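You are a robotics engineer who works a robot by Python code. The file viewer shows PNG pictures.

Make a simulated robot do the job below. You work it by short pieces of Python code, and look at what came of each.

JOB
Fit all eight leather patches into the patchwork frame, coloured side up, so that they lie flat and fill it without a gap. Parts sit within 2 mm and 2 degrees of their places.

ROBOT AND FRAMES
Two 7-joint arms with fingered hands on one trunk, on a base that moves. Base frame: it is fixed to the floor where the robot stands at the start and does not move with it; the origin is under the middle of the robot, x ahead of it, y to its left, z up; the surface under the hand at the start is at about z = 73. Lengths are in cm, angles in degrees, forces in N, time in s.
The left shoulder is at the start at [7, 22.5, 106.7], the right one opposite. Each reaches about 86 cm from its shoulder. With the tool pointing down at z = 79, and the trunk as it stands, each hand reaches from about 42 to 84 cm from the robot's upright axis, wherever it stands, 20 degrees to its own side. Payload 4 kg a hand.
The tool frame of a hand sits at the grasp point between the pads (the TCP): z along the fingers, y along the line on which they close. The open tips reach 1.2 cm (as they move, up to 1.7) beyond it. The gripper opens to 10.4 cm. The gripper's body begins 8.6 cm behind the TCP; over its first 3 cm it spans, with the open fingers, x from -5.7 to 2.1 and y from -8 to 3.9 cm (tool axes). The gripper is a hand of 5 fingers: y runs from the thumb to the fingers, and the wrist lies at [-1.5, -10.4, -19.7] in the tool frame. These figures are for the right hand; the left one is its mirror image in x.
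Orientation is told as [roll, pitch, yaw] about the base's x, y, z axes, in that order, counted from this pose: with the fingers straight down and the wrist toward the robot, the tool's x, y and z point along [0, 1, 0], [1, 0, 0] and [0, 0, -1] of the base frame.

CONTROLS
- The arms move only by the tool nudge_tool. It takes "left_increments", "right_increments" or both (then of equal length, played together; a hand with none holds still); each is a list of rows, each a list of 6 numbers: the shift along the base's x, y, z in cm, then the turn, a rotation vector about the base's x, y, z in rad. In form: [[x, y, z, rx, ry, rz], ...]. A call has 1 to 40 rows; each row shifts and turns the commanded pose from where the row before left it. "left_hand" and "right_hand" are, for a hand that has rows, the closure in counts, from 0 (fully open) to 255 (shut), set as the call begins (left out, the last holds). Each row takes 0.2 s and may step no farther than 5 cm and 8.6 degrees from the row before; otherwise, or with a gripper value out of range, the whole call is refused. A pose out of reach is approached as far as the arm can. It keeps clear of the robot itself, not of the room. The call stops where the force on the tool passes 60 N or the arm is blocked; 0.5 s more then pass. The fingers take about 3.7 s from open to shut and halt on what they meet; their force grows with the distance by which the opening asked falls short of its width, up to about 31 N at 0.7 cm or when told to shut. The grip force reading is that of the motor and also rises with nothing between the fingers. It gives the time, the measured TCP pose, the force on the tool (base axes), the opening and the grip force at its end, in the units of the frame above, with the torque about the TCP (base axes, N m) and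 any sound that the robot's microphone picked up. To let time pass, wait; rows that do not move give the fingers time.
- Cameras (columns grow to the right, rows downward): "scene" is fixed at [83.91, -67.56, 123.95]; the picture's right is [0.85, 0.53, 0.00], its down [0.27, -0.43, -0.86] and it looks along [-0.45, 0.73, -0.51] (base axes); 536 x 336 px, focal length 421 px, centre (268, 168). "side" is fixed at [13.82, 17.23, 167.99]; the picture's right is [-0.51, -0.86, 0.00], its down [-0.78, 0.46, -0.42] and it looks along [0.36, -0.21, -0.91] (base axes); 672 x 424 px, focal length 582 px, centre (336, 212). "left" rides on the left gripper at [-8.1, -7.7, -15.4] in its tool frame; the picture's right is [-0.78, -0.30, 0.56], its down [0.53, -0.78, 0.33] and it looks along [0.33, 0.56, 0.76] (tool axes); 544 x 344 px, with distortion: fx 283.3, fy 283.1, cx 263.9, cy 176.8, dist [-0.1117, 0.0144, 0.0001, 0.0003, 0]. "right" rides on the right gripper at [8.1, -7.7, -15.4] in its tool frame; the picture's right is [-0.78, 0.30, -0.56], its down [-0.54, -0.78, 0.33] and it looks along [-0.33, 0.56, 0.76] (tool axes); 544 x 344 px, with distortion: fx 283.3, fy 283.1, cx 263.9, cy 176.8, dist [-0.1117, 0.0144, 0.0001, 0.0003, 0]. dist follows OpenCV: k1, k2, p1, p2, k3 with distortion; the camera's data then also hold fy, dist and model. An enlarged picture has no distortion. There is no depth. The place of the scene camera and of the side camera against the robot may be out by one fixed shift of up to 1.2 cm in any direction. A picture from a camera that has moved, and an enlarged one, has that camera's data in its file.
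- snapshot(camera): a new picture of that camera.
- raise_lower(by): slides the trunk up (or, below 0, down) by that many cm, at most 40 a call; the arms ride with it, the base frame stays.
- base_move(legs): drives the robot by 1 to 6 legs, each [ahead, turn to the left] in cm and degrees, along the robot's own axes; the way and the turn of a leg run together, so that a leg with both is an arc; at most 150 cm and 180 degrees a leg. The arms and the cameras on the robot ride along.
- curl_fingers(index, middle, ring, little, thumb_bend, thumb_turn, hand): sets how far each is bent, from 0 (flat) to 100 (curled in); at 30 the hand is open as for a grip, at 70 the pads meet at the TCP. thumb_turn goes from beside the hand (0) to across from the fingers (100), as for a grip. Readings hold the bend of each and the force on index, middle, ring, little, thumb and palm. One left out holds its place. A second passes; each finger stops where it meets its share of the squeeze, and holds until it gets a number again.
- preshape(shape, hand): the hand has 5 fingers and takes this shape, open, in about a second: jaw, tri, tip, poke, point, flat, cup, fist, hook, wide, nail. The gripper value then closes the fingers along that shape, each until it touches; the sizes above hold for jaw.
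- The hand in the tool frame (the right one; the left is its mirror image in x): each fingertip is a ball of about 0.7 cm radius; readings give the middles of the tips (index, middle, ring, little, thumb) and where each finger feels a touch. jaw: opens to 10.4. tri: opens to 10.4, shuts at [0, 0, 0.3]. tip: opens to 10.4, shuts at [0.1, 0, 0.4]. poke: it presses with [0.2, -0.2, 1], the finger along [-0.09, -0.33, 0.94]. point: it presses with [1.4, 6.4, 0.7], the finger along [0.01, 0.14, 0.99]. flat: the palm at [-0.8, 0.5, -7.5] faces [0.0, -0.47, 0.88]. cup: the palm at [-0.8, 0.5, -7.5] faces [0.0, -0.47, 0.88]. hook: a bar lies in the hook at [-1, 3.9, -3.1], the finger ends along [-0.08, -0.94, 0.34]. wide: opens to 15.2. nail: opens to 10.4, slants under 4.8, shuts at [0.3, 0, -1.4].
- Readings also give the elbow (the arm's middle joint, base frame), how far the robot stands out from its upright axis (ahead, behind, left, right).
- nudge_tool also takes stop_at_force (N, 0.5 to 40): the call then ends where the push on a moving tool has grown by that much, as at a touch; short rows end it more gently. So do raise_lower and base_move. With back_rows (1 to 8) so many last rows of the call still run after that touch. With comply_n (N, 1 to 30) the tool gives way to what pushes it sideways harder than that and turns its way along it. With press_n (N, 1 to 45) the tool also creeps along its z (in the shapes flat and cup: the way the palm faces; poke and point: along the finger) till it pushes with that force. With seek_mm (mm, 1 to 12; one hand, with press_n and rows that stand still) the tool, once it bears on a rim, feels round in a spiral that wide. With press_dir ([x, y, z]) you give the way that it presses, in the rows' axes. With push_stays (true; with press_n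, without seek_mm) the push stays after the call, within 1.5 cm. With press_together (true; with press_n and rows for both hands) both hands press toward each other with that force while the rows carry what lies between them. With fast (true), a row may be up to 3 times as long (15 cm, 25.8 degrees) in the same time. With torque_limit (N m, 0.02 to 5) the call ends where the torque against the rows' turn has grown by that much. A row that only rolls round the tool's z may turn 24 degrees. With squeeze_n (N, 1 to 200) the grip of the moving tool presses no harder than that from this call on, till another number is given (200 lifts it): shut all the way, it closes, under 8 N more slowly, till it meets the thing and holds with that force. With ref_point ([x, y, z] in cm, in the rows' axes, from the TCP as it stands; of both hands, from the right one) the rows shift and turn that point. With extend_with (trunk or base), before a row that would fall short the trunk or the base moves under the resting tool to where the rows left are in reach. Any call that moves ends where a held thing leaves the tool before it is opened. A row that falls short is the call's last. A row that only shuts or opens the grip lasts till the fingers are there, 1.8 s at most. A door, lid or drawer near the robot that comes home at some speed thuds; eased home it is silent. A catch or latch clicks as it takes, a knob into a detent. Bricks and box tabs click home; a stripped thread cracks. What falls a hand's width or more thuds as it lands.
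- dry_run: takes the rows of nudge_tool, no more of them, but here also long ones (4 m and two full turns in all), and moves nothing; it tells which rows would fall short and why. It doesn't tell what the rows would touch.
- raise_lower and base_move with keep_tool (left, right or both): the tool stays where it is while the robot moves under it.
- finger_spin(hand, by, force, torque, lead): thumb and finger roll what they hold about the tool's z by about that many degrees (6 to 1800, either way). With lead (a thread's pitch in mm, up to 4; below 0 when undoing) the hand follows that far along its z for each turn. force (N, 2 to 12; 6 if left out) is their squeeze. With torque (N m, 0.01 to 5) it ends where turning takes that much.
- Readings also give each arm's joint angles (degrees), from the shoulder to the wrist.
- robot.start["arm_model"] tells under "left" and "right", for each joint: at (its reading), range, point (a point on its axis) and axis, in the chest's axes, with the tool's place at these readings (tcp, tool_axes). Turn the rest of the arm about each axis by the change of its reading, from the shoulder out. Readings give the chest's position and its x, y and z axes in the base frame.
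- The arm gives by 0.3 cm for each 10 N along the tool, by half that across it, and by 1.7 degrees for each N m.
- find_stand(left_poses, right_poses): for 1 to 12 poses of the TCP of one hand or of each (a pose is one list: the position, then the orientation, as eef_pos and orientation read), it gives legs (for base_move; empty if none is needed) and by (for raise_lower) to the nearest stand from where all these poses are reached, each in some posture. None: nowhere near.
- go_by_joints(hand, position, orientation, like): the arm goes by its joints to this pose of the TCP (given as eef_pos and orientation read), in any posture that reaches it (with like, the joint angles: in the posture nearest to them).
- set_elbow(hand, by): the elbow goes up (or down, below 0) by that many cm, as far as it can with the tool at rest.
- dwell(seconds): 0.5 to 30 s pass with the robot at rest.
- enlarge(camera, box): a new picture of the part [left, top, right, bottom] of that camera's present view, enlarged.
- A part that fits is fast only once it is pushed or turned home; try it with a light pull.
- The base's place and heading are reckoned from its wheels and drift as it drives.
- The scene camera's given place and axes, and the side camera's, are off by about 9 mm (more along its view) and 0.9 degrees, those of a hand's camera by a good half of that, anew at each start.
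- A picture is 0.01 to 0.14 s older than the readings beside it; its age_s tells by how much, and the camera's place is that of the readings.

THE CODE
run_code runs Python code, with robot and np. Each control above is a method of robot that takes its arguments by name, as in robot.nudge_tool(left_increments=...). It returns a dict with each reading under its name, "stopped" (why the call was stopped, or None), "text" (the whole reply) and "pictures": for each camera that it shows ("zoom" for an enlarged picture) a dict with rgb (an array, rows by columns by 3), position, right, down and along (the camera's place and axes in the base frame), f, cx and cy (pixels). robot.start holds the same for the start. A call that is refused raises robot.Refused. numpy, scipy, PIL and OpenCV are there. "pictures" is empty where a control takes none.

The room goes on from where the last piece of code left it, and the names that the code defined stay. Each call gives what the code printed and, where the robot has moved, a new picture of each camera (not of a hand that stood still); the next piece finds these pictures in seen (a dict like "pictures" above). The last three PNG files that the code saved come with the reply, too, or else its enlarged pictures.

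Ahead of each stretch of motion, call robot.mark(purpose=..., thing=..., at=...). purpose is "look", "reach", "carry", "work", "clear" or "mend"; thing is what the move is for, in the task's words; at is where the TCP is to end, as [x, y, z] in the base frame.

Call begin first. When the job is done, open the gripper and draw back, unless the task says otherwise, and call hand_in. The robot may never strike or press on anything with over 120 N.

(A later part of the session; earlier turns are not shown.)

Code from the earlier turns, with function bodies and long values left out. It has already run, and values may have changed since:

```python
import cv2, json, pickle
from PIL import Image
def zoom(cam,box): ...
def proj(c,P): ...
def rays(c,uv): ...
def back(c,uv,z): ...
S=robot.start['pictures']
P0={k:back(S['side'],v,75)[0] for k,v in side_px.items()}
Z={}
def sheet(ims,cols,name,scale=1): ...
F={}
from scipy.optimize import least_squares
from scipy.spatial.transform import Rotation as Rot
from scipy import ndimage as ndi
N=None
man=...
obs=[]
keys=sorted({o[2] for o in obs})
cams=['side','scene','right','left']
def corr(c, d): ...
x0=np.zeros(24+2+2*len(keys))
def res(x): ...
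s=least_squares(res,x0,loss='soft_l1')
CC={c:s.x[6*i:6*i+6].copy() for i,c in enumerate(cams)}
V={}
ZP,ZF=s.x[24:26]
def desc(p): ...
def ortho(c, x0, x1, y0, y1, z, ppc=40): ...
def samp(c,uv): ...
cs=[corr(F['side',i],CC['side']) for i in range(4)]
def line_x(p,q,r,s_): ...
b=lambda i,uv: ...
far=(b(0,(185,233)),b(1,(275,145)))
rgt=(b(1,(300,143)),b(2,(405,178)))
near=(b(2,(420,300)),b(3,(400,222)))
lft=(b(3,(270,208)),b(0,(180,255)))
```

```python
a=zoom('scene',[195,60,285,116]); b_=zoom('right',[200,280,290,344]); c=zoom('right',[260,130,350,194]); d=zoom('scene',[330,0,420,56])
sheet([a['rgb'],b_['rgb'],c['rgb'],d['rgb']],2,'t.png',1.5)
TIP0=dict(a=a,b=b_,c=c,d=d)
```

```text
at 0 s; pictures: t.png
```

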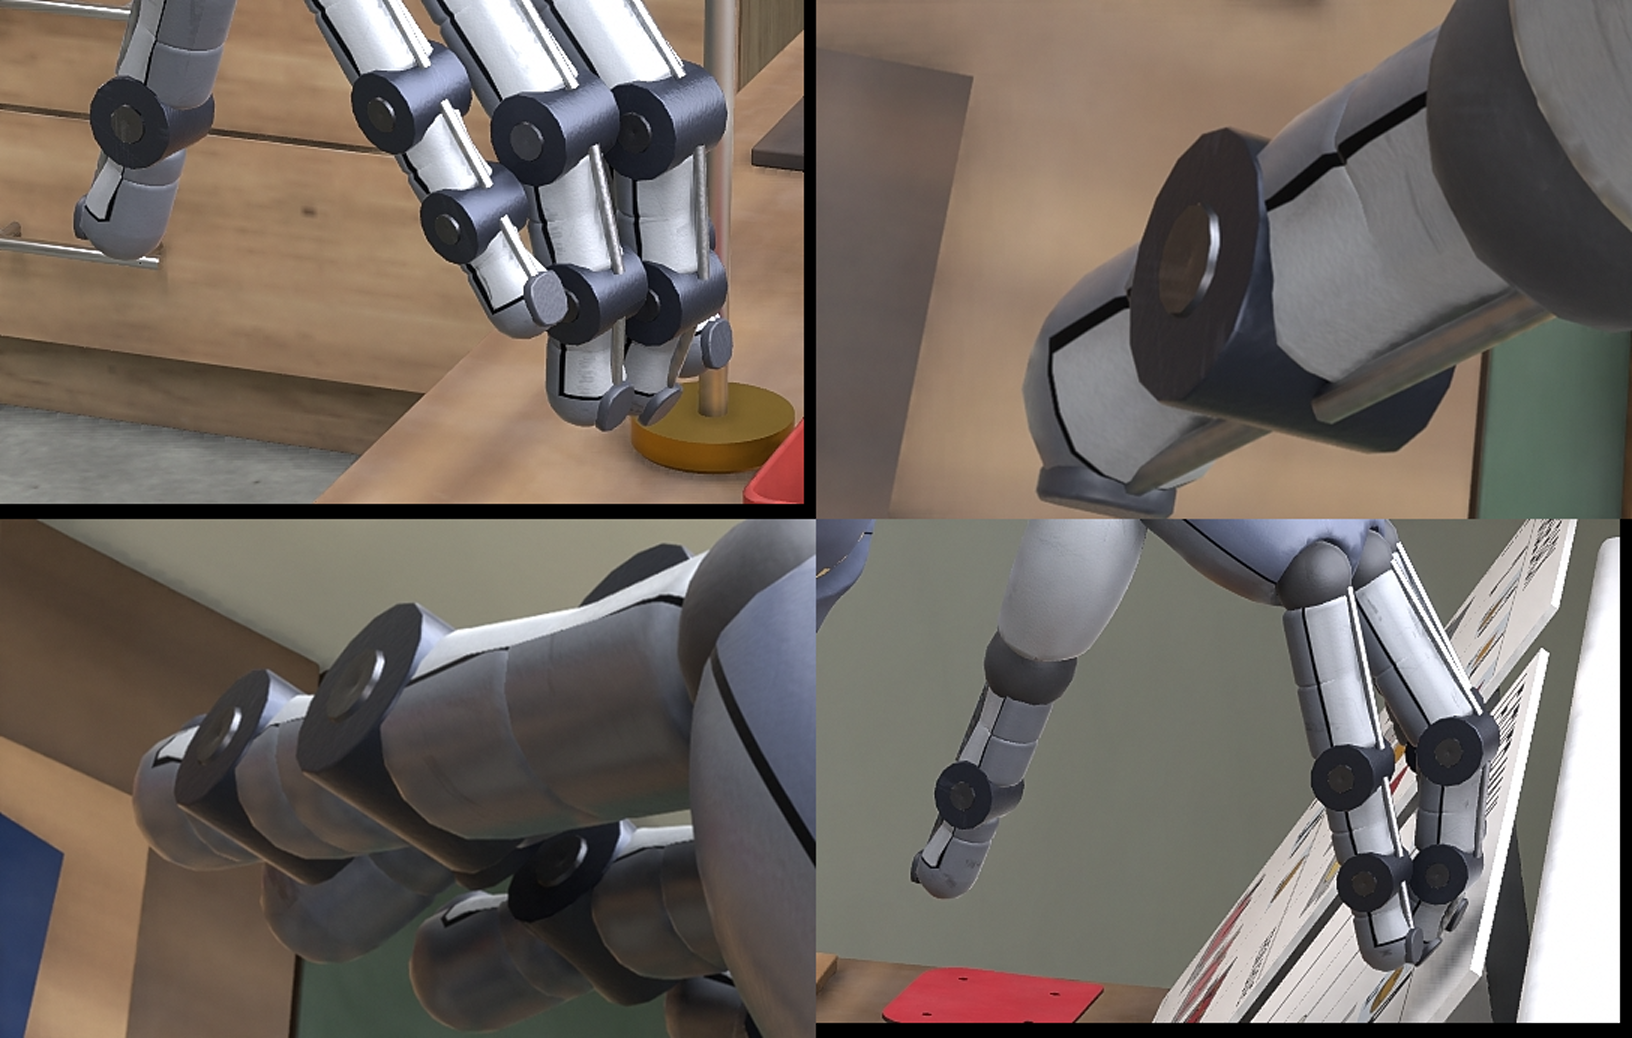

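```python
RND={'yellow':(1,2.3),'brown':(3,2.3),'red':(2,.35),'navy':(3,.35)}
def edge_range(k,i,L):
    a,b_=.15,L-.15
    if k in RND:
        j,r=RND[k]
        if j==i: a=r+.05
        if j==(i+1)%4: b_=L-r-.05
    if k=='inner':
        a=2.5 if i>1 else .5; b_=L-(2.5 if i in(1,2) else .5)
    return a,b_
def find_edges(c,k,poly,z,w=4,step=.2,thr=5):
    """subpixel points on the top face's outline; first strong change seen from the top face"""
    out=[]; H,W=c['rgb'].shape[:2]
    cen=proj(c,np.r_[poly.mean(0),z])[0]
    ss=np.arange(-w-2,w+2.01,.25)
    for i in range(4):
        p,q=poly[i],poly[(i+1)%4]; L=np.linalg.norm(q-p); u=(q-p)/L
        a,b_=edge_range(k,i,L)
        if b_-a<step: continue
        ts=np.arange(a+step/2,b_-step/2+1e-6,step)
        sub=np.linspace(-step/2,step/2,7)
        P=p+(ts[:,None]+sub)[...,None]*u
        uv=proj(c,np.c_[P.reshape(-1,2),np.full(P.size//2,z)]).reshape(len(ts),7,2)
        d=uv[-1,-1]-uv[0,0]; d/=np.linalg.norm(d); n=np.array([-d[1],d[0]])
        if (uv[0,0]-cen)@n<0: n=-n
        if k=='inner': n=-n
        G=uv[:,:,None,:]+ss[:,None]*n
        ok=((G>1)&(G<[W-1,H-1])).all((1,2,3))
        pr=samp(c,G).mean(1)
        g=np.linalg.norm(ndi.gaussian_filter1d(pr,2.5,axis=1,order=1,mode='nearest'),axis=2)*4
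        for t in np.where(ok)[0]:
            gg=g[t]; m=gg[8:-8].max()
            pk=[j for j in range(8,len(ss)-8) if gg[j]>=gg[j-1] and gg[j]>gg[j+1] and gg[j]>max(thr,.3*m)]
            if not pk: continue
            j=pk[0]; o=.5*(gg[j-1]-gg[j+1])/(gg[j-1]-2*gg[j]+gg[j+1])
            out.append((i,uv[t,3]+(ss[j]+.25*o)*n))
    return out
def faces(c,poly,i):
    p,q=poly[i],poly[(i+1)%4]; u=q-p; n=np.array([-u[1],u[0]])
    return (c['position'][:2]-p)@n>0
EO=[]
for (k,cam),c in Z.items():
    cc=corr(c,CC[cam]); e=find_edges(cc,k,V[k],ZP,w=3)
    if k=='black': e=[x for x in e if not faces(cc,V[k],x[0])]
    EO.append((cam,c,k,np.array([x[0] for x in e]),np.array([x[1] for x in e])))
for (cam,j),c in F.items():
    for k in ('inner','outer'):
        e=find_edges(corr(c,CC[cam]),k,V[k],ZF,w=3,step=.4)
        if e: EO.append((cam,c,k,np.array([x[0] for x in e]),np.array([x[1] for x in e])))
names=list(V)
def eres(c,poly,z,ei,uv):
    Q=proj(c,np.c_[poly,np.broadcast_to(z,4)]); d=np.roll(Q,-1,0)-Q; d/=np.linalg.norm(d,axis=1)[:,None]
    r=uv-Q[ei]; return r[:,0]*d[ei,1]-r[:,1]*d[ei,0]
SG=np.r_[[.8]*3,[.55]*3,[.8]*3,[.55]*3,[.3]*3,[.3]*3,[.3]*3,[.3]*3]
def res2(x):
    r=[]
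    for cam,c,k,ei,uv in EO:
        i=cams.index(cam); n=names.index(k)
        r.append(eres(corr(c,x[6*i:6*i+6]),x[26+8*n:34+8*n].reshape(4,2),x[25] if k in('inner','outer') else x[24],ei,uv)*.7)
    for cam,c,k,uv in obs:
        if k[0]=='yellow' and k[1]==0:
            i=cams.index(cam); n=names.index('yellow')
            r.append(proj(corr(c,x[6*i:6*i+6]),np.r_[x[26+8*n:28+8*n],x[24]])[0]-uv-.5)
    n=names.index('yellow'); p=x[26+8*n:34+8*n].reshape(4,2); a=p[0]-p[1]; b_=p[2]-p[1]
    r.append([(np.degrees(np.arccos(a@b_/np.linalg.norm(a)/np.linalg.norm(b_)))-85)*3])
    return np.concatenate(r+[x[:24]/SG])
x0=np.r_[s.x[:26],np.concatenate([V[k].ravel() for k in names])]
s2=least_squares(res2,x0,loss='soft_l1',f_scale=.7)
print(np.round(s2.x[:24].reshape(4,6),2),s2.x[24:26],np.std(s2.fun[:-24])/.7)
CC={c:s2.x[6*i:6*i+6].copy() for i,c in enumerate(cams)}; ZP,ZF=s2.x[24:26]
for n,k in enumerate(names): V[k]=s2.x[26+8*n:34+8*n].reshape(4,2).copy(); print(k,V[k].round(2).tolist(),*desc(V[k]))
```

```text
[[-0.02  0.75 -0.26  0.3  -0.48  0.02]
 [-1.07  0.7   0.75 -0.03  0.68 -0.18]
 [-0.01 -0.01  0.03 -0.05 -0.2  -0.14]
 [-0.08 -0.18 -0.03  0.07  0.08 -0.23]] [75.46230463 74.82425279] 0.2689867939932151
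black [[55.06, -0.54], [48.87, -5.77], [44.58, -3.01], [50.94, 0.72]] L [8.11 5.1  7.38 4.3 ] ang [ 57.2 106.9  63.1 132.7] A -31.44
brown [[55.0, -16.98], [48.1, -14.89], [49.46, -10.33], [56.88, -13.38]] L [7.21 4.76 8.02 4.06] ang [100.7  90.2  84.3  84.8] A -33.37
grey [[58.97, -24.53], [53.43, -28.81], [51.38, -24.46], [53.44, -21.16]] L [7.   4.81 3.89 6.48] ang [ 69.1  77.5 122.8  90.6] A -29.05
navy [[68.36, -24.39], [62.31, -25.28], [65.79, -18.98], [68.11, -19.07]] L [6.11 7.2  2.31 5.33] ang [ 95.7  52.7 116.5  95.1] A -23.65
orange [[51.1, 11.8], [47.47, 5.45], [42.45, 7.01], [47.46, 12.21]] L [7.31 5.25 7.22 3.66] ang [ 66.7 102.5  63.4 127.4] A -29.24
outer [[40.87, -0.81], [46.07, -23.93], [29.09, -27.76], [23.92, -4.64]] L [23.69 17.41 23.69 17.37] ang [90.  90.  89.9 90.1] A -411.96
pink [[64.43, 1.57], [63.85, -3.44], [56.69, -2.58], [58.97, 4.7]] L [5.05 7.21 7.62 6.29] ang [113.2  89.7  79.5  77.6] A -41.61
red [[66.74, -11.87], [62.41, -15.91], [59.93, -8.12], [62.25, -7.15]] L [5.92 8.17 2.51 6.51] ang [ 89.4  64.6  95.  111. ] A -29.5
yellow [[61.66, 11.83], [61.79, 9.14], [56.65, 9.34], [54.51, 14.39]] L [2.69 5.15 5.49 7.6 ] ang [112.6  85.  115.1  47.3] A -22.23
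inner [[39.65, -4.31], [43.49, -21.3], [30.58, -25.43], [26.23, -6.1]] L [17.42 13.56 19.81 13.54] ang [95.1 95.  84.9 85. ] A -251.28
at 0 s; pictures: none, as the robot has not moved
```

```python
Vb=np.array([s.x[26+2*keys.index(('black',i)):][:2] for i in range(4)])
for cam in ('side','right'):
    c=Z['black',cam]; e=[x for x in find_edges(corr(c,CC[cam]),'black',Vb,ZP,w=4) if x[0]==1]
    cc=corr(c,CC[cam]); 
    Q=back(cc,np.array([x[1] for x in e]),ZP-.3)[:,:2]
    u=(Vb[2]-Vb[1]); u/=np.linalg.norm(u); n=np.array([-u[1],u[0]])
    pf=np.polyfit((Q-Vb[1])@u,(Q-Vb[1])@n,1); print(cam,pf)
    l1=(Vb[1]+n*pf[1],Vb[1]+5*u+n*np.polyval(pf,5))
    if cam=='side': L1=l1
o=V['black'].copy(); V['black'][1]=line_x(o[0],o[1],*L1); V['black'][2]=line_x(o[2],o[3],*L1); print(desc(V['black']))
PN=list(P0)
def rot2(a): a=np.radians(a); return np.array([[np.cos(a),-np.sin(a)],[np.sin(a),np.cos(a)]])
def centroid(p):
    q=np.roll(p,-1,0); c=p[:,0]*q[:,1]-p[:,1]*q[:,0]; return ((p+q)*c[:,None]).sum(0)/(3*c.sum())
C0={k:centroid(V[k]) for k in PN}; SH={k:V[k]-C0[k] for k in PN}
def placed(k,pose): return SH[k]@rot2(pose[2]).T+pose[:2]
def eang(p,i): d=p[(i+1)%4]-p[i]; return np.degrees(np.arctan2(d[1],d[0]))
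wrap=lambda a:(a+180)%360-180
fr=[('red',2,0),('red',1,3),('yellow',1,3),('yellow',0,2),('grey',0,0),('orange',1,0),('navy',2,0),('navy',3,1),('brown',2,1),('brown',3,2),('pink',2,2),('black',1,2)]
pp=[('red',3,'grey',3),('red',0,'yellow',2),('grey',2,'black',3),('yellow',3,'black',2),('grey',1,'orange',0),('black',0,'pink',3),('black',0,'orange',0),('orange',2,'navy',1),('orange',3,'pink',0),('navy',0,'brown',1),('brown',0,'pink',1),('navy',0,'pink',0),('red',0,'black',3)]
def gap(A,i,B,j):
    p,q=B[j],B[(j+1)%4]; L=np.linalg.norm(q-p); u=(q-p)/L; n=np.array([-u[1],u[0]])
    a=np.array([A[i],A[(i+1)%4]]); t=(a-p)@u; d=(a-p)@n; tc=np.clip(t,0,L)
    return d[0]+(d[1]-d[0])*(tc-t[0])/(t[1]-t[0])
def solve_layout(inner):
    x0=[]
    for k in PN:
        _,i,j=[f for f in fr if f[0]==k][0]; x0+=[*inner.mean(0),wrap(eang(inner,j)-eang(SH[k],i))]
    def r3(x):
        Q={k:placed(k,x[3*n:3*n+3]) for n,k in enumerate(PN)}
        return np.concatenate([-gap(Q[k],i,inner,j)-x[-2] for k,i,j in fr]+[gap(Q[a],i,Q[b],j)-x[-1] for a,i,b,j in pp])
    s3=least_squares(r3,np.r_[x0,.05,.1]); print(s3.x[-2:],np.abs(s3.fun).max(),s3.fun.std())
    return {k:s3.x[3*n:3*n+3].copy() for n,k in enumerate(PN)}
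T=solve_layout(V['inner'])
COL=dict(yellow=(220,180,0),pink=(230,110,160),red=(170,30,50),navy=(30,50,110),orange=(240,110,40),black=(40,40,45),brown=(110,70,50),grey=(100,120,135))
im=np.full((1000,1000,3),230,np.uint8); px=lambda p:(np.c_[(18-p[:,1])*20,(72-p[:,0])*20]*16).astype(np.int32)
cv2.polylines(im,[px(V['inner']),px(V['outer'])],True,(0,0,0),1,cv2.LINE_AA,4)
for k in PN:
    print(k,C0[k].round(2),T[k].round(2),[round(wrap(eang(V[k],i)+90)) for i in range(4)])
    for p in (V[k],placed(k,T[k])):
        cv2.fillPoly(im,[px(p)],COL[k],cv2.LINE_AA,4)
        for i in range(4):
            m=px((.75*(p[i]+p[(i+1)%4])/2+.25*p.mean(0))[None])[0]//16; cv2.putText(im,str(i),(int(m[0]-5),int(m[1]+5)),0,.5,(255,255,255))
Image.fromarray(im).save('lay.png')
```

```text
side [-0.00448204  0.00885582]
right [-0.00552438 -0.01172719]
('L', array([8.77, 5.05, 7.65, 4.3 ]), 'ang', array([ 57.2, 102.5,  67.6, 132.7]), 'A', np.float64(-33.7))
[0.07363505 0.06759743] 0.008709173563657052 0.0032805141015602984
yellow [58.36 11.31] [  30.08   -7.71 -169.99] [3, -92, -157, 70]
pink [6.074e+01 5.000e-02] [ 31.92 -17.01  30.04] [-7, -97, 163, 60]
red [ 63.01 -11.21] [ 36.02  -6.88 -99.98] [-47, -162, 113, 44]
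navy [ 65.99 -22.35] [ 39.69 -20.06 -74.96] [-82, 151, 88, 3]
orange [47.01  8.89] [ 38.97 -15.93 120.03] [-30, -107, 136, 83]
black [49.56 -2.47] [ 31.36 -11.71 -40.01] [-50, -127, 120, 73]
brown [ 52.27 -13.82] [  33.86  -22.03 -139.94] [-107, 163, 68, -28]
grey [ 54.6  -24.83] [ 38.58 -11.    65.04] [-52, -155, 148, 59]
at 0 s; pictures: lay.png
```

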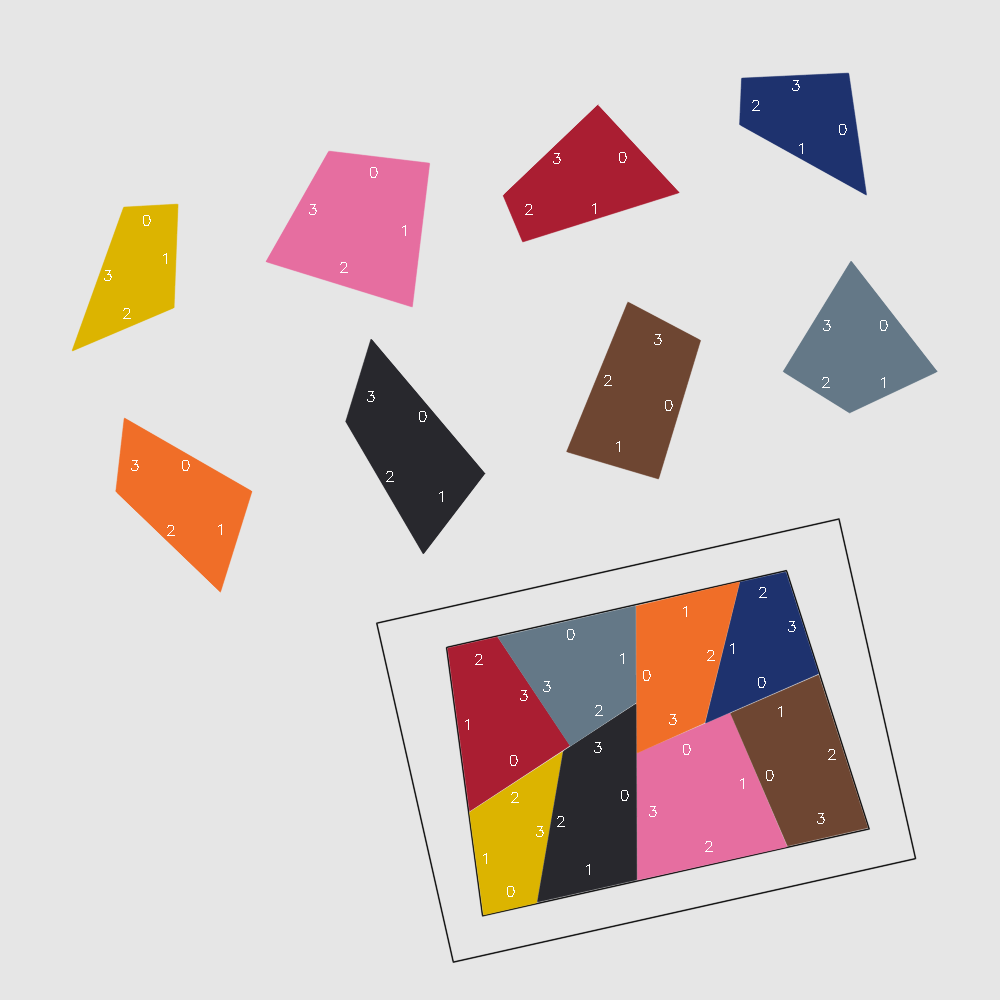

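```python
a=zoom('side',[0,0,400,424]); b_=zoom('scene',[260,0,460,170])
sheet([cv2.resize(S['side']['rgb'],None,fx=2,fy=2,interpolation=cv2.INTER_CUBIC)],1,'a.png')
sheet([cv2.resize(S['scene']['rgb'],None,fx=2,fy=2,interpolation=cv2.INTER_CUBIC)],1,'b.png')
AM=robot.start['arm_model']
def fk(hand,q,chest=np.array([0.1,0.1,106.71])):
    m=AM[hand]; R=np.eye(3); t=np.zeros(3); pts=[]; axs=[]
    for i in range(7):
        p=np.array(m['point'][i]); a=np.array(m['axis'][i]); a=a/np.linalg.norm(a)
        pts.append(R@p+t+chest); axs.append(R@a)
        Ri=cv2.Rodrigues(a*np.radians(q[i]-m['at'][i]))[0]
        t=t+R@(p-Ri@p); R=R@Ri
    return R@np.array(m['tcp'])+t+chest, R@np.array(m['tool_axes']).T, np.array(pts), np.array(axs)
R0=np.array([[0,1,0],[1,0,0],[0,0,-1.]]).T
def Rtool(o): return Rot.from_euler('xyz',o,degrees=True).as_matrix()@R0
print(fk('right',AM['right']['at']))
r=robot.dry_run(right_increments=[[-15,4,-22,0,0,np.radians(85)]]); print(r)
```

```text
(array([ 46.64, -16.  ,  99.61]), array([[ 1.4e-03,  1.0e+00,  1.0e-04],
       [ 1.0e+00, -1.4e-03,  2.0e-04],
       [ 2.0e-04,  1.0e-04, -1.0e+00]]), array([[  7.08, -15.4 , 106.72],
       [  7.08, -22.4 , 106.72],
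       [ 13.19, -30.08, 108.06],
       [ 28.83, -46.75, 111.94],
       [ 32.42, -37.72, 114.76],
       [ 36.2 , -17.49, 119.33],
       [ 39.51, -17.49, 114.94]]), array([[ 0.00000000e+00, -1.00000000e+00,  0.00000000e+00],
       [ 2.14791201e-01,  0.00000000e+00, -9.76659992e-01],
       [ 6.17035943e-01, -7.75145154e-01,  1.35707905e-01],
       [-3.74209479e-01, -1.37303478e-01,  9.17123231e-01],
       [ 1.78997854e-01,  9.59688493e-01,  2.16697402e-01],
       [ 7.67925872e-01, -2.73909228e-01,  5.79019507e-01],
       [ 6.01886139e-01, -6.99983880e-04, -7.98581609e-01]]))
{'stopped': None, 'text': 'every row is in reach\nright fingertips at the last pose, as now bent (base frame): [[31.5, -6.3, 77.3], [33.2, -6.3, 77.2], [34.9, -6.5, 77.6], [36.4, -6.8, 79.5], [31.0, -18.0, 77.4]]', 'every row is in reach': '', 'right fingertips at the last pose, as now bent (base frame)': [[31.5, -6.3, 77.3], [33.2, -6.3, 77.2], [34.9, -6.5, 77.6], [36.4, -6.8, 79.5], [31.0, -18.0, 77.4]], 'pictures': {}}
at 0 s; pictures: scene, side, a.png, b.png
```

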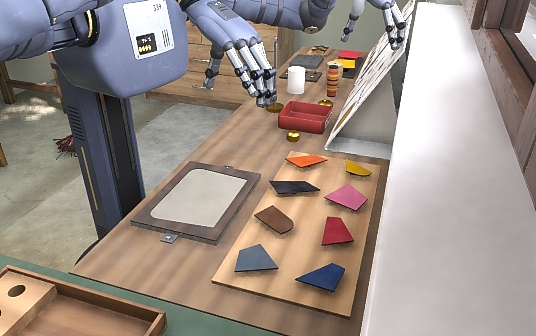

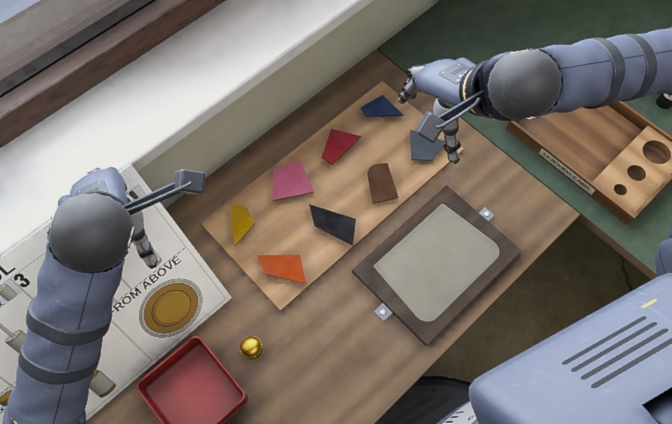

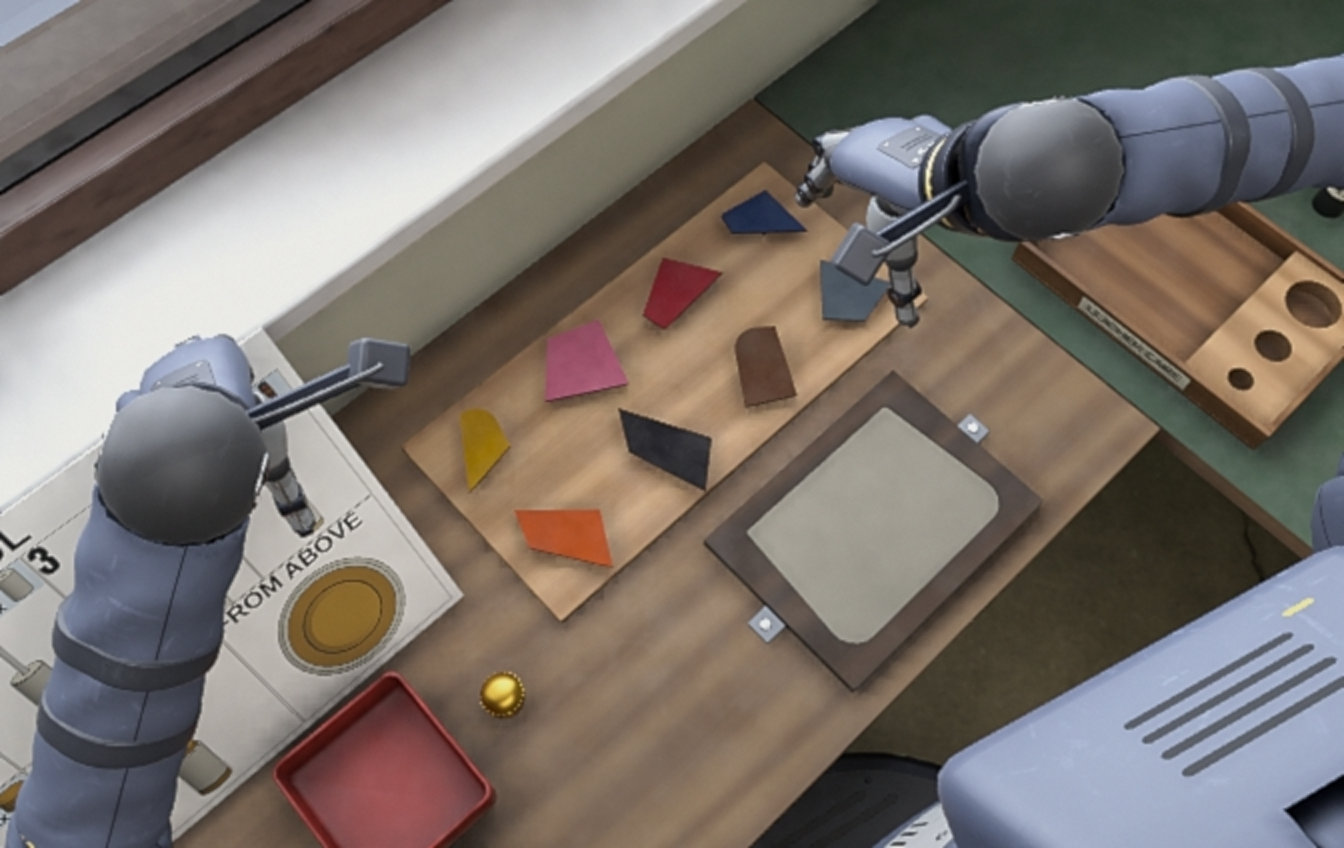

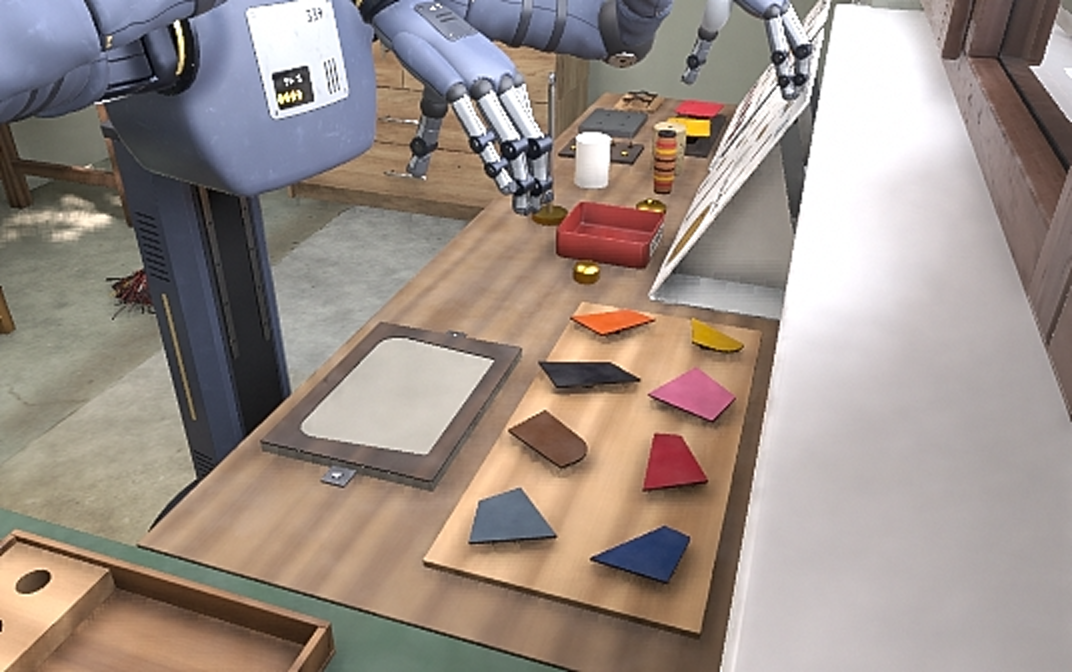

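```python
SC={c:corr(S[c],CC[c]) for c in cams}
def tri(l):
    A=np.zeros((3,3)); b=np.zeros(3)
    for c,uv in l:
        d=rays(c,uv)[0]; d/=np.linalg.norm(d); M=np.eye(3)-np.outer(d,d); A+=M; b+=M@c['position']
    return np.linalg.solve(A,b)
d=rays(SC['scene'],[(360,335),(416,5)]); n=np.cross(*d)
for uv in [(135,163),(357,0)]:
    r_=rays(SC['side'],uv)[0]; t=(SC['scene']['position']-SC['side']['position'])@n/(r_@n); print('sill',SC['side']['position']+t*r_)
print('wall',back(SC['side'],[(170,204),(376,49)],73.5))
print('card low',tri([(SC['side'],(231,298)),(SC['scene'],(325,146)),(SC['left'],(440,292))]))
print('card top',tri([(SC['side'],(131,163)),(SC['left'],(272,122))]))
print('board',tri([(SC['side'],(463,148.5)),(SC['scene'],(212,280))]),'table',tri([(SC['side'],(579,214)),(SC['scene'],(69,272))]))
print('board2',tri([(corr(Z['yellow','side'],CC['side']),(103,224)),(corr(Z['yellow','scene'],CC['scene']),(434,117)),(corr(Z['yellow','right'],CC['right']),(62,16))]))
def dry(hand,p,yaw):
    p0=np.array(robot.start[hand+'_eef_pos'])
    r=robot.dry_run(**{hand+'_increments':[[p[0]-p0[0],p[1]-p0[1],82-p0[2],0,0,np.radians(yaw)],[0,0,-6,0,0,0]]})
    return r['text']
for hand in ('right','left'):
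  for nm,p in [('pick '+k,C0[k]) for k in PN]+[('place '+k,T[k]) for k in PN]:
    ys=range(-120,181,15) if hand=='right' else range(-180,121,15)
    print(hand,nm,[y for y in ys if dry(hand,p,y).startswith('every')])
```

```text
sill [62.59191037 21.59082136 98.07655908]
sill [ 72.12276671 -20.13725316  98.70143539]
wall [[ 68.73580053  20.74248227  73.5       ]
 [ 80.02032333 -30.24993842  73.5       ]]
card low [46.96738564 18.95221996 74.64205076]
card top [62.43674181 22.11315264 98.56105615]
board [ 50.94657436 -31.26585955  74.31891258] table [ 29.66170356 -41.46776736  73.52333288]
board2 [61.98273839 17.54259513 74.31122163]
right pick yellow [-45, -30, -15, 0, 15, 30, 45, 60, 75, 90, 105, 120]
right pick pink [-90, -75, -60, -45, -30, -15, 0, 15, 30, 45, 60, 75, 90, 105, 120]
right pick red [-120, -105, -90, -75, -60, -45, -30, -15, 0, 15, 30, 45, 60, 75, 90, 105, 120]
right pick navy [-105, -90, -75, -60, -45, -30, -15, 0, 15, 30, 45, 60, 75, 90]
right pick orange [-90, -75, -60, -45, -30, -15, 0, 15, 30, 45, 60, 75, 90, 105, 120, 135, 150, 165, 180]
right pick black [-105, -90, -75, -60, -45, -30, -15, 0, 15, 30, 45, 60, 75, 90, 105, 120, 135, 150, 165, 180]
right pick brown [-120, -105, -90, -75, -60, -45, -30, -15, 0, 15, 30, 45, 60, 75, 90, 105, 120, 135, 150, 165, 180]
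right pick grey [-120, -105, -90, -75, -60, -45, -30, -15, 0, 15, 30, 45, 60, 75, 90, 105, 120, 135, 150, 165, 180]
right place yellow [90, 105, 120, 135, 150, 165, 180]
right place pink [75, 90, 105, 120, 135, 150, 165, 180]
right place red [-60, -45, -30, -15, 0, 45, 60, 75, 90, 105, 120, 135, 150, 165, 180]
right place navy [-75, -60, -45, -30, 15, 30, 45, 60, 75, 90, 105, 120, 135, 150, 165, 180]
right place orange [-75, -60, -45, -30, 30, 45, 60, 75, 90, 105, 120, 135, 150, 165, 180]
right place black [75, 90, 105, 120, 135, 150, 165, 180]
right place brown [60, 75, 90, 105, 120, 135, 150, 165, 180]
right place grey [-60, -45, -30, -15, 0, 15, 30, 45, 60, 75, 90, 105, 120, 135, 150, 165, 180]
left pick yellow [-180, -165, -150, -135, -120, -105, -90, -75, -60, -45, -30, -15, 0, 15, 30, 45, 60, 75, 90, 105, 120]
left pick pink [-120, -105, -90, -75, -60, -45, -30, -15, 0, 15, 30, 45, 60, 75, 90]
left pick red [-90, -75, -60, -45, -30, -15, 0]
left pick navy []
left pick orange [-180, -165, -150, -135, -120, -105, -90, -75, -60, -45, -30, -15, 0, 15, 30, 45, 60, 75, 90, 105]
left pick black [-180, -165, -150, -135, -120, -105, -90, -75, -60, -45, -30, -15, 0, 15, 30, 45, 60, 75]
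left pick brown [-135, -120, -105, -90, -75, -60, -45, -30, -15]
left pick grey []
left place yellow [-180, -165, -150, -135, -120, -105, -90, -75, -60, -45, -30, -15, 0, 15, 30, 45]
left place pink [-120, -105, -90, -75, -60, -45, -30, -15, 0]
left place red [-180, -165, -150, -135, -120, -105, -90, -75, -60, -45, -30, -15, 0, 15, 30, 45, 60]
left place navy [-120, -75, -60, -45, -30, -15, 0]
left place orange [-135, -120, -105, -90, -75, -60, -45, -30, -15, 0, 15, 30]
left place black [-165, -150, -135, -120, -105, -90, -75, -60, -45, -30, -15, 0, 15, 30, 45]
left place brown [-90, -75, -60, -45, -30, -15]
left place grey [-165, -150, -135, -120, -105, -90, -75, -60, -45, -30, -15, 0, 15, 30, 45, 60]
at 0 s; pictures: scene, side
```

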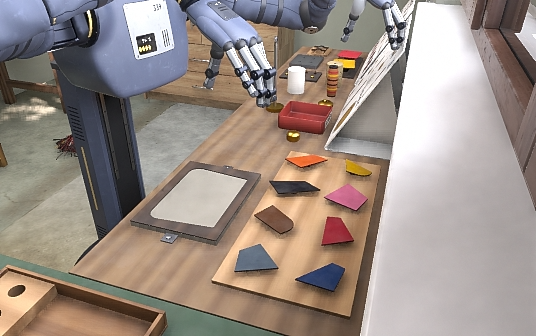

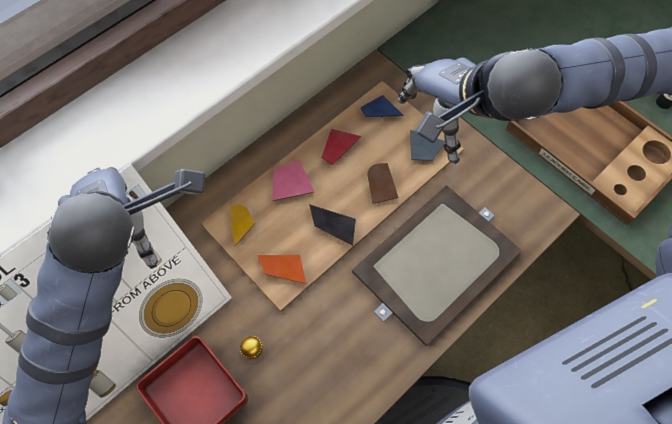

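```python
def poses(l):
    o=[]
    for k,y,*d in l:
        o+=[[*C0[k],76,0,0,wrap(y)],[*T[k][:2],76,0,0,wrap(y+T[k][2])]]
    return [[float(v) for v in p] for p in o]
tests={'R: pink red navy orange brown grey':dict(right_poses=poses([('pink',71.5),('red',31),('navy',93),('orange',-37),('brown',70.5),('grey',-42)])),
'R brown157':dict(right_poses=poses([('pink',71.5),('red',31),('navy',93),('orange',-37),('brown',157.5),('grey',-42)])),
'R+L':dict(right_poses=poses([('pink',71.5),('red',31),('navy',93),('orange',-37),('brown',70.5),('grey',-42)]),left_poses=poses([('yellow',10),('black',-55)])),
'R+L2':dict(right_poses=poses([('pink',71.5),('navy',93),('orange',-37),('brown',157.5),('grey',-42)]),left_poses=poses([('yellow',10),('black',-55),('red',-57)])),
'R yellow79':dict(right_poses=poses([('yellow',79)])),
'R yellow10':dict(right_poses=poses([('yellow',10)])),
'R brown70':dict(right_poses=poses([('brown',70.5)])),
'R brown250':dict(right_poses=poses([('brown',250.5)])),
'L red brown':dict(left_poses=poses([('brown',70.5),('red',31)])),
}
for n,t in tests.items(): print(n,robot.find_stand(**t)['text'])
print(dry('right',T['brown'],-69.5)); print(dry('right',T['brown'],17.5)); print(dry('right',T['red'],-69)); print(dry('right',T['yellow'],200)); print(dry('right',T['yellow'],-91)); print(dry('right',C0['navy'],93))
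```

```text
R: pink red navy orange brown grey legs: [[22.5, 0.0], [0.0, 15.0]]
by: 20.0
R brown157 legs: [[22.5, 0.0], [0.0, 15.0]]
by: 20.0
R+L legs: [[22.5, 0.0], [0.0, 15.0]]
by: 20.0
R+L2 legs: [[22.5, 0.0], [0.0, 15.0]]
by: 20.0
R yellow79 legs: [[7.5, 0.0]]
by: 0.0
R yellow10 legs: []
by: -10.0
R brown70 legs: []
by: 0.0
R brown250 legs: []
by: -10.0
L red brown legs: [[0.0, -90.0], [7.5, 0.0], [0.0, 75.0]]
by: 0.0
every row is in reach
right fingertips at the last pose, as now bent (base frame): [[36.4, -27.3, 75.7], [34.8, -27.9, 75.6], [33.2, -28.5, 76.0], [31.7, -28.9, 77.9], [31.7, -16.5, 75.8]]
right hand would fall short: row 1, 2 (row 1: joint 4 at its end (1 is at the shoulder); short by 11.7 cm and 9.0 degrees; the last pose is in reach with the trunk moved by 5.0 cm; with extend_with the robot looks for a place from which the rows are in reach)
right fingertips at the last pose, as now bent (base frame): [[39.1, -19.7, 75.7], [39.7, -21.3, 75.6], [40.2, -22.9, 76.0], [40.5, -24.4, 77.9], [28.2, -23.8, 75.8]]
right hand would fall short: row 2 (row 2: the arm would meet the robot's body; short by 4.7 cm and 0.0 degrees; another posture of the arm reaches the last pose; with extend_with the robot looks for a place from which the rows are in reach)
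right fingertips at the last pose, as now bent (base frame): [[38.6, -12.1, 75.7], [37.0, -12.8, 75.6], [35.4, -13.4, 76.0], [34.0, -13.7, 77.9], [33.8, -1.4, 75.8]]
every row is in reach
right fingertips at the last pose, as now bent (base frame): [[24.8, -10.3, 75.7], [24.1, -8.7, 75.6], [23.5, -7.1, 76.0], [23.2, -5.6, 77.9], [35.5, -5.7, 75.8]]
right hand would fall short: row 1, 2 (row 1: the arm would meet the robot's body; short by 3.8 cm and 14.0 degrees; another posture of the arm reaches the last pose; with extend_with the robot looks for a place from which the rows are in reach)
right fingertips at the last pose, as now bent (base frame): [[30.5, -13.5, 75.7], [28.8, -13.6, 75.6], [27.1, -13.6, 76.0], [25.6, -13.3, 77.9], [30.1, -1.8, 75.8]]
every row is in reach
right fingertips at the last pose, as now bent (base frame): [[65.0, -16.6, 75.7], [66.7, -16.4, 75.6], [68.4, -16.3, 76.0], [69.9, -16.4, 77.9], [66.2, -28.2, 75.8]]
at 0 s; pictures: scene, side
```

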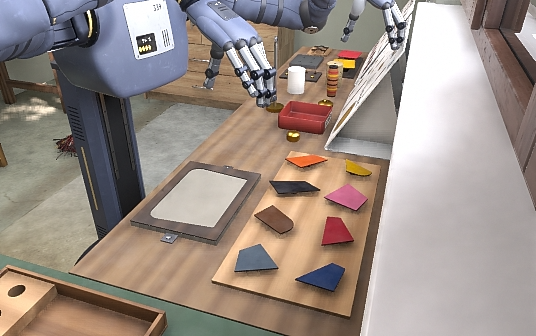

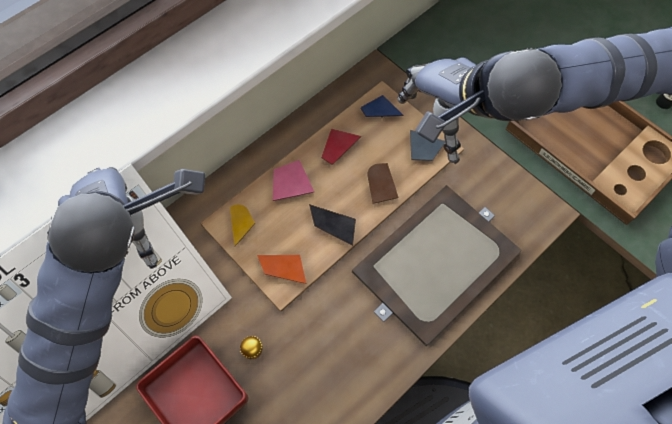

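```python
def tips(r,hand='right'):
    return np.array(r[hand+'_eef_pos'])+np.array(r[hand+'_fingertips'])@Rtool(r[hand+'_orientation']).T
def sphere_uv(c,P,rad):
    d=P-c['position']; L=np.linalg.norm(d); d/=L; a=np.cross(d,[0.3,0.1,1]); a/=np.linalg.norm(a); b=np.cross(d,a)
    t=np.linspace(0,2*np.pi,40,endpoint=False)[:,None]
    return proj(c,P-d*rad*rad/L+rad*np.sqrt(1-(rad/L)**2)*(np.cos(t)*a+np.sin(t)*b))
def over(c,sph=(),polys=(),sc=1.5):
    im=cv2.resize(c['rgb'],None,fx=sc,fy=sc,interpolation=cv2.INTER_CUBIC)
    for P,rad in sph:
        for u in sphere_uv(c,P,rad): cv2.circle(im,tuple(int(v) for v in np.clip((u*sc-.5)*16,-1e6,1e6)),14,(0,255,0),-1,cv2.LINE_AA,4)
    for p in polys:
        cv2.polylines(im,[np.clip((proj(c,p)*sc-.5)*16,-1e6,1e6).astype(np.int32)],True,(0,255,255),1,cv2.LINE_AA,4)
    return im
tp=tips(robot.start); tl=tips(robot.start,'left')
sp=[(p,.7) for p in tp]+[(p,.7) for p in tl]
sheet([over(corr(TIP0['a'],CC['scene']),sp),over(corr(TIP0['b'],CC['right']),sp[:5]),over(corr(TIP0['c'],CC['right']),sp[:5]),over(corr(TIP0['d'],CC['scene']),sp),over(corr(Z['navy','side'],CC['side']),sp,sc=1.2),over(corr(Z['grey','side'],CC['side']),sp,sc=1.2)],2,'t.png')
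def pinch(k,yaw,off=0):
    u=rot2(yaw)[:,0]; o=rot2(yaw)[:,1]*off; out=[]
    for sg in (1,-1):
        for i in range(4):
            p,q=SH[k][i],SH[k][(i+1)%4]; t=np.linalg.solve(np.c_[sg*u,p-q],p-o); L=np.linalg.norm(q-p)
            if t[0]>0 and 0<=t[1]<=1: out.append((i,round(t[0],2),round(t[1]*L,2),round((1-t[1])*L,2),round(wrap(eang(SH[k],i)+90-yaw-(0 if sg>0 else 180)),1)))
    return out
for k,y in [('navy',83),('brown',70.5),('brown',160),('orange',-37),('pink',71.5),('red',31),('yellow',5),('yellow',79),('grey',-42),('black',125)]:
    print(k,y,np.array(pinch(k,y)).tolist())
```

```text
navy 83 [[2.0, 3.37, 0.61, 1.71, 4.6], [0.0, 2.46, 2.7, 3.41, 15.3]]
brown 70.5 [[2.0, 2.16, 3.82, 4.2, -2.8], [0.0, 2.24, 3.62, 3.58, 2.6]]
brown 160 [[1.0, 3.7, 2.44, 2.32, 3.4], [3.0, 3.91, 2.01, 2.05, -7.6]]
orange -37 [[0.0, 2.13, 4.82, 2.49, 7.2], [2.0, 1.99, 4.28, 2.94, -6.9]]
pink 71.5 [[3.0, 3.22, 3.22, 3.07, -11.3], [1.0, 3.15, 4.14, 3.07, 11.6]]
red 31 [[3.0, 2.3, 3.96, 2.54, 12.6], [1.0, 2.06, 3.82, 4.35, -13.4]]
yellow 5 [[0.0, 3.33, 0.23, 2.46, -2.2], [2.0, 2.46, 1.91, 3.58, 18.0]]
yellow 79 [[3.0, 1.62, 4.42, 3.18, -8.7], [1.0, 2.06, 3.83, 1.32, 8.8]]
grey -42 [[0.0, 2.48, 3.2, 3.8, -10.3], [2.0, 2.97, 1.9, 1.99, 10.0]]
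black 125 [[2.0, 2.06, 4.68, 2.97, -4.7], [0.0, 2.08, 5.63, 3.14, 5.2]]
at 0 s; pictures: t.png
```

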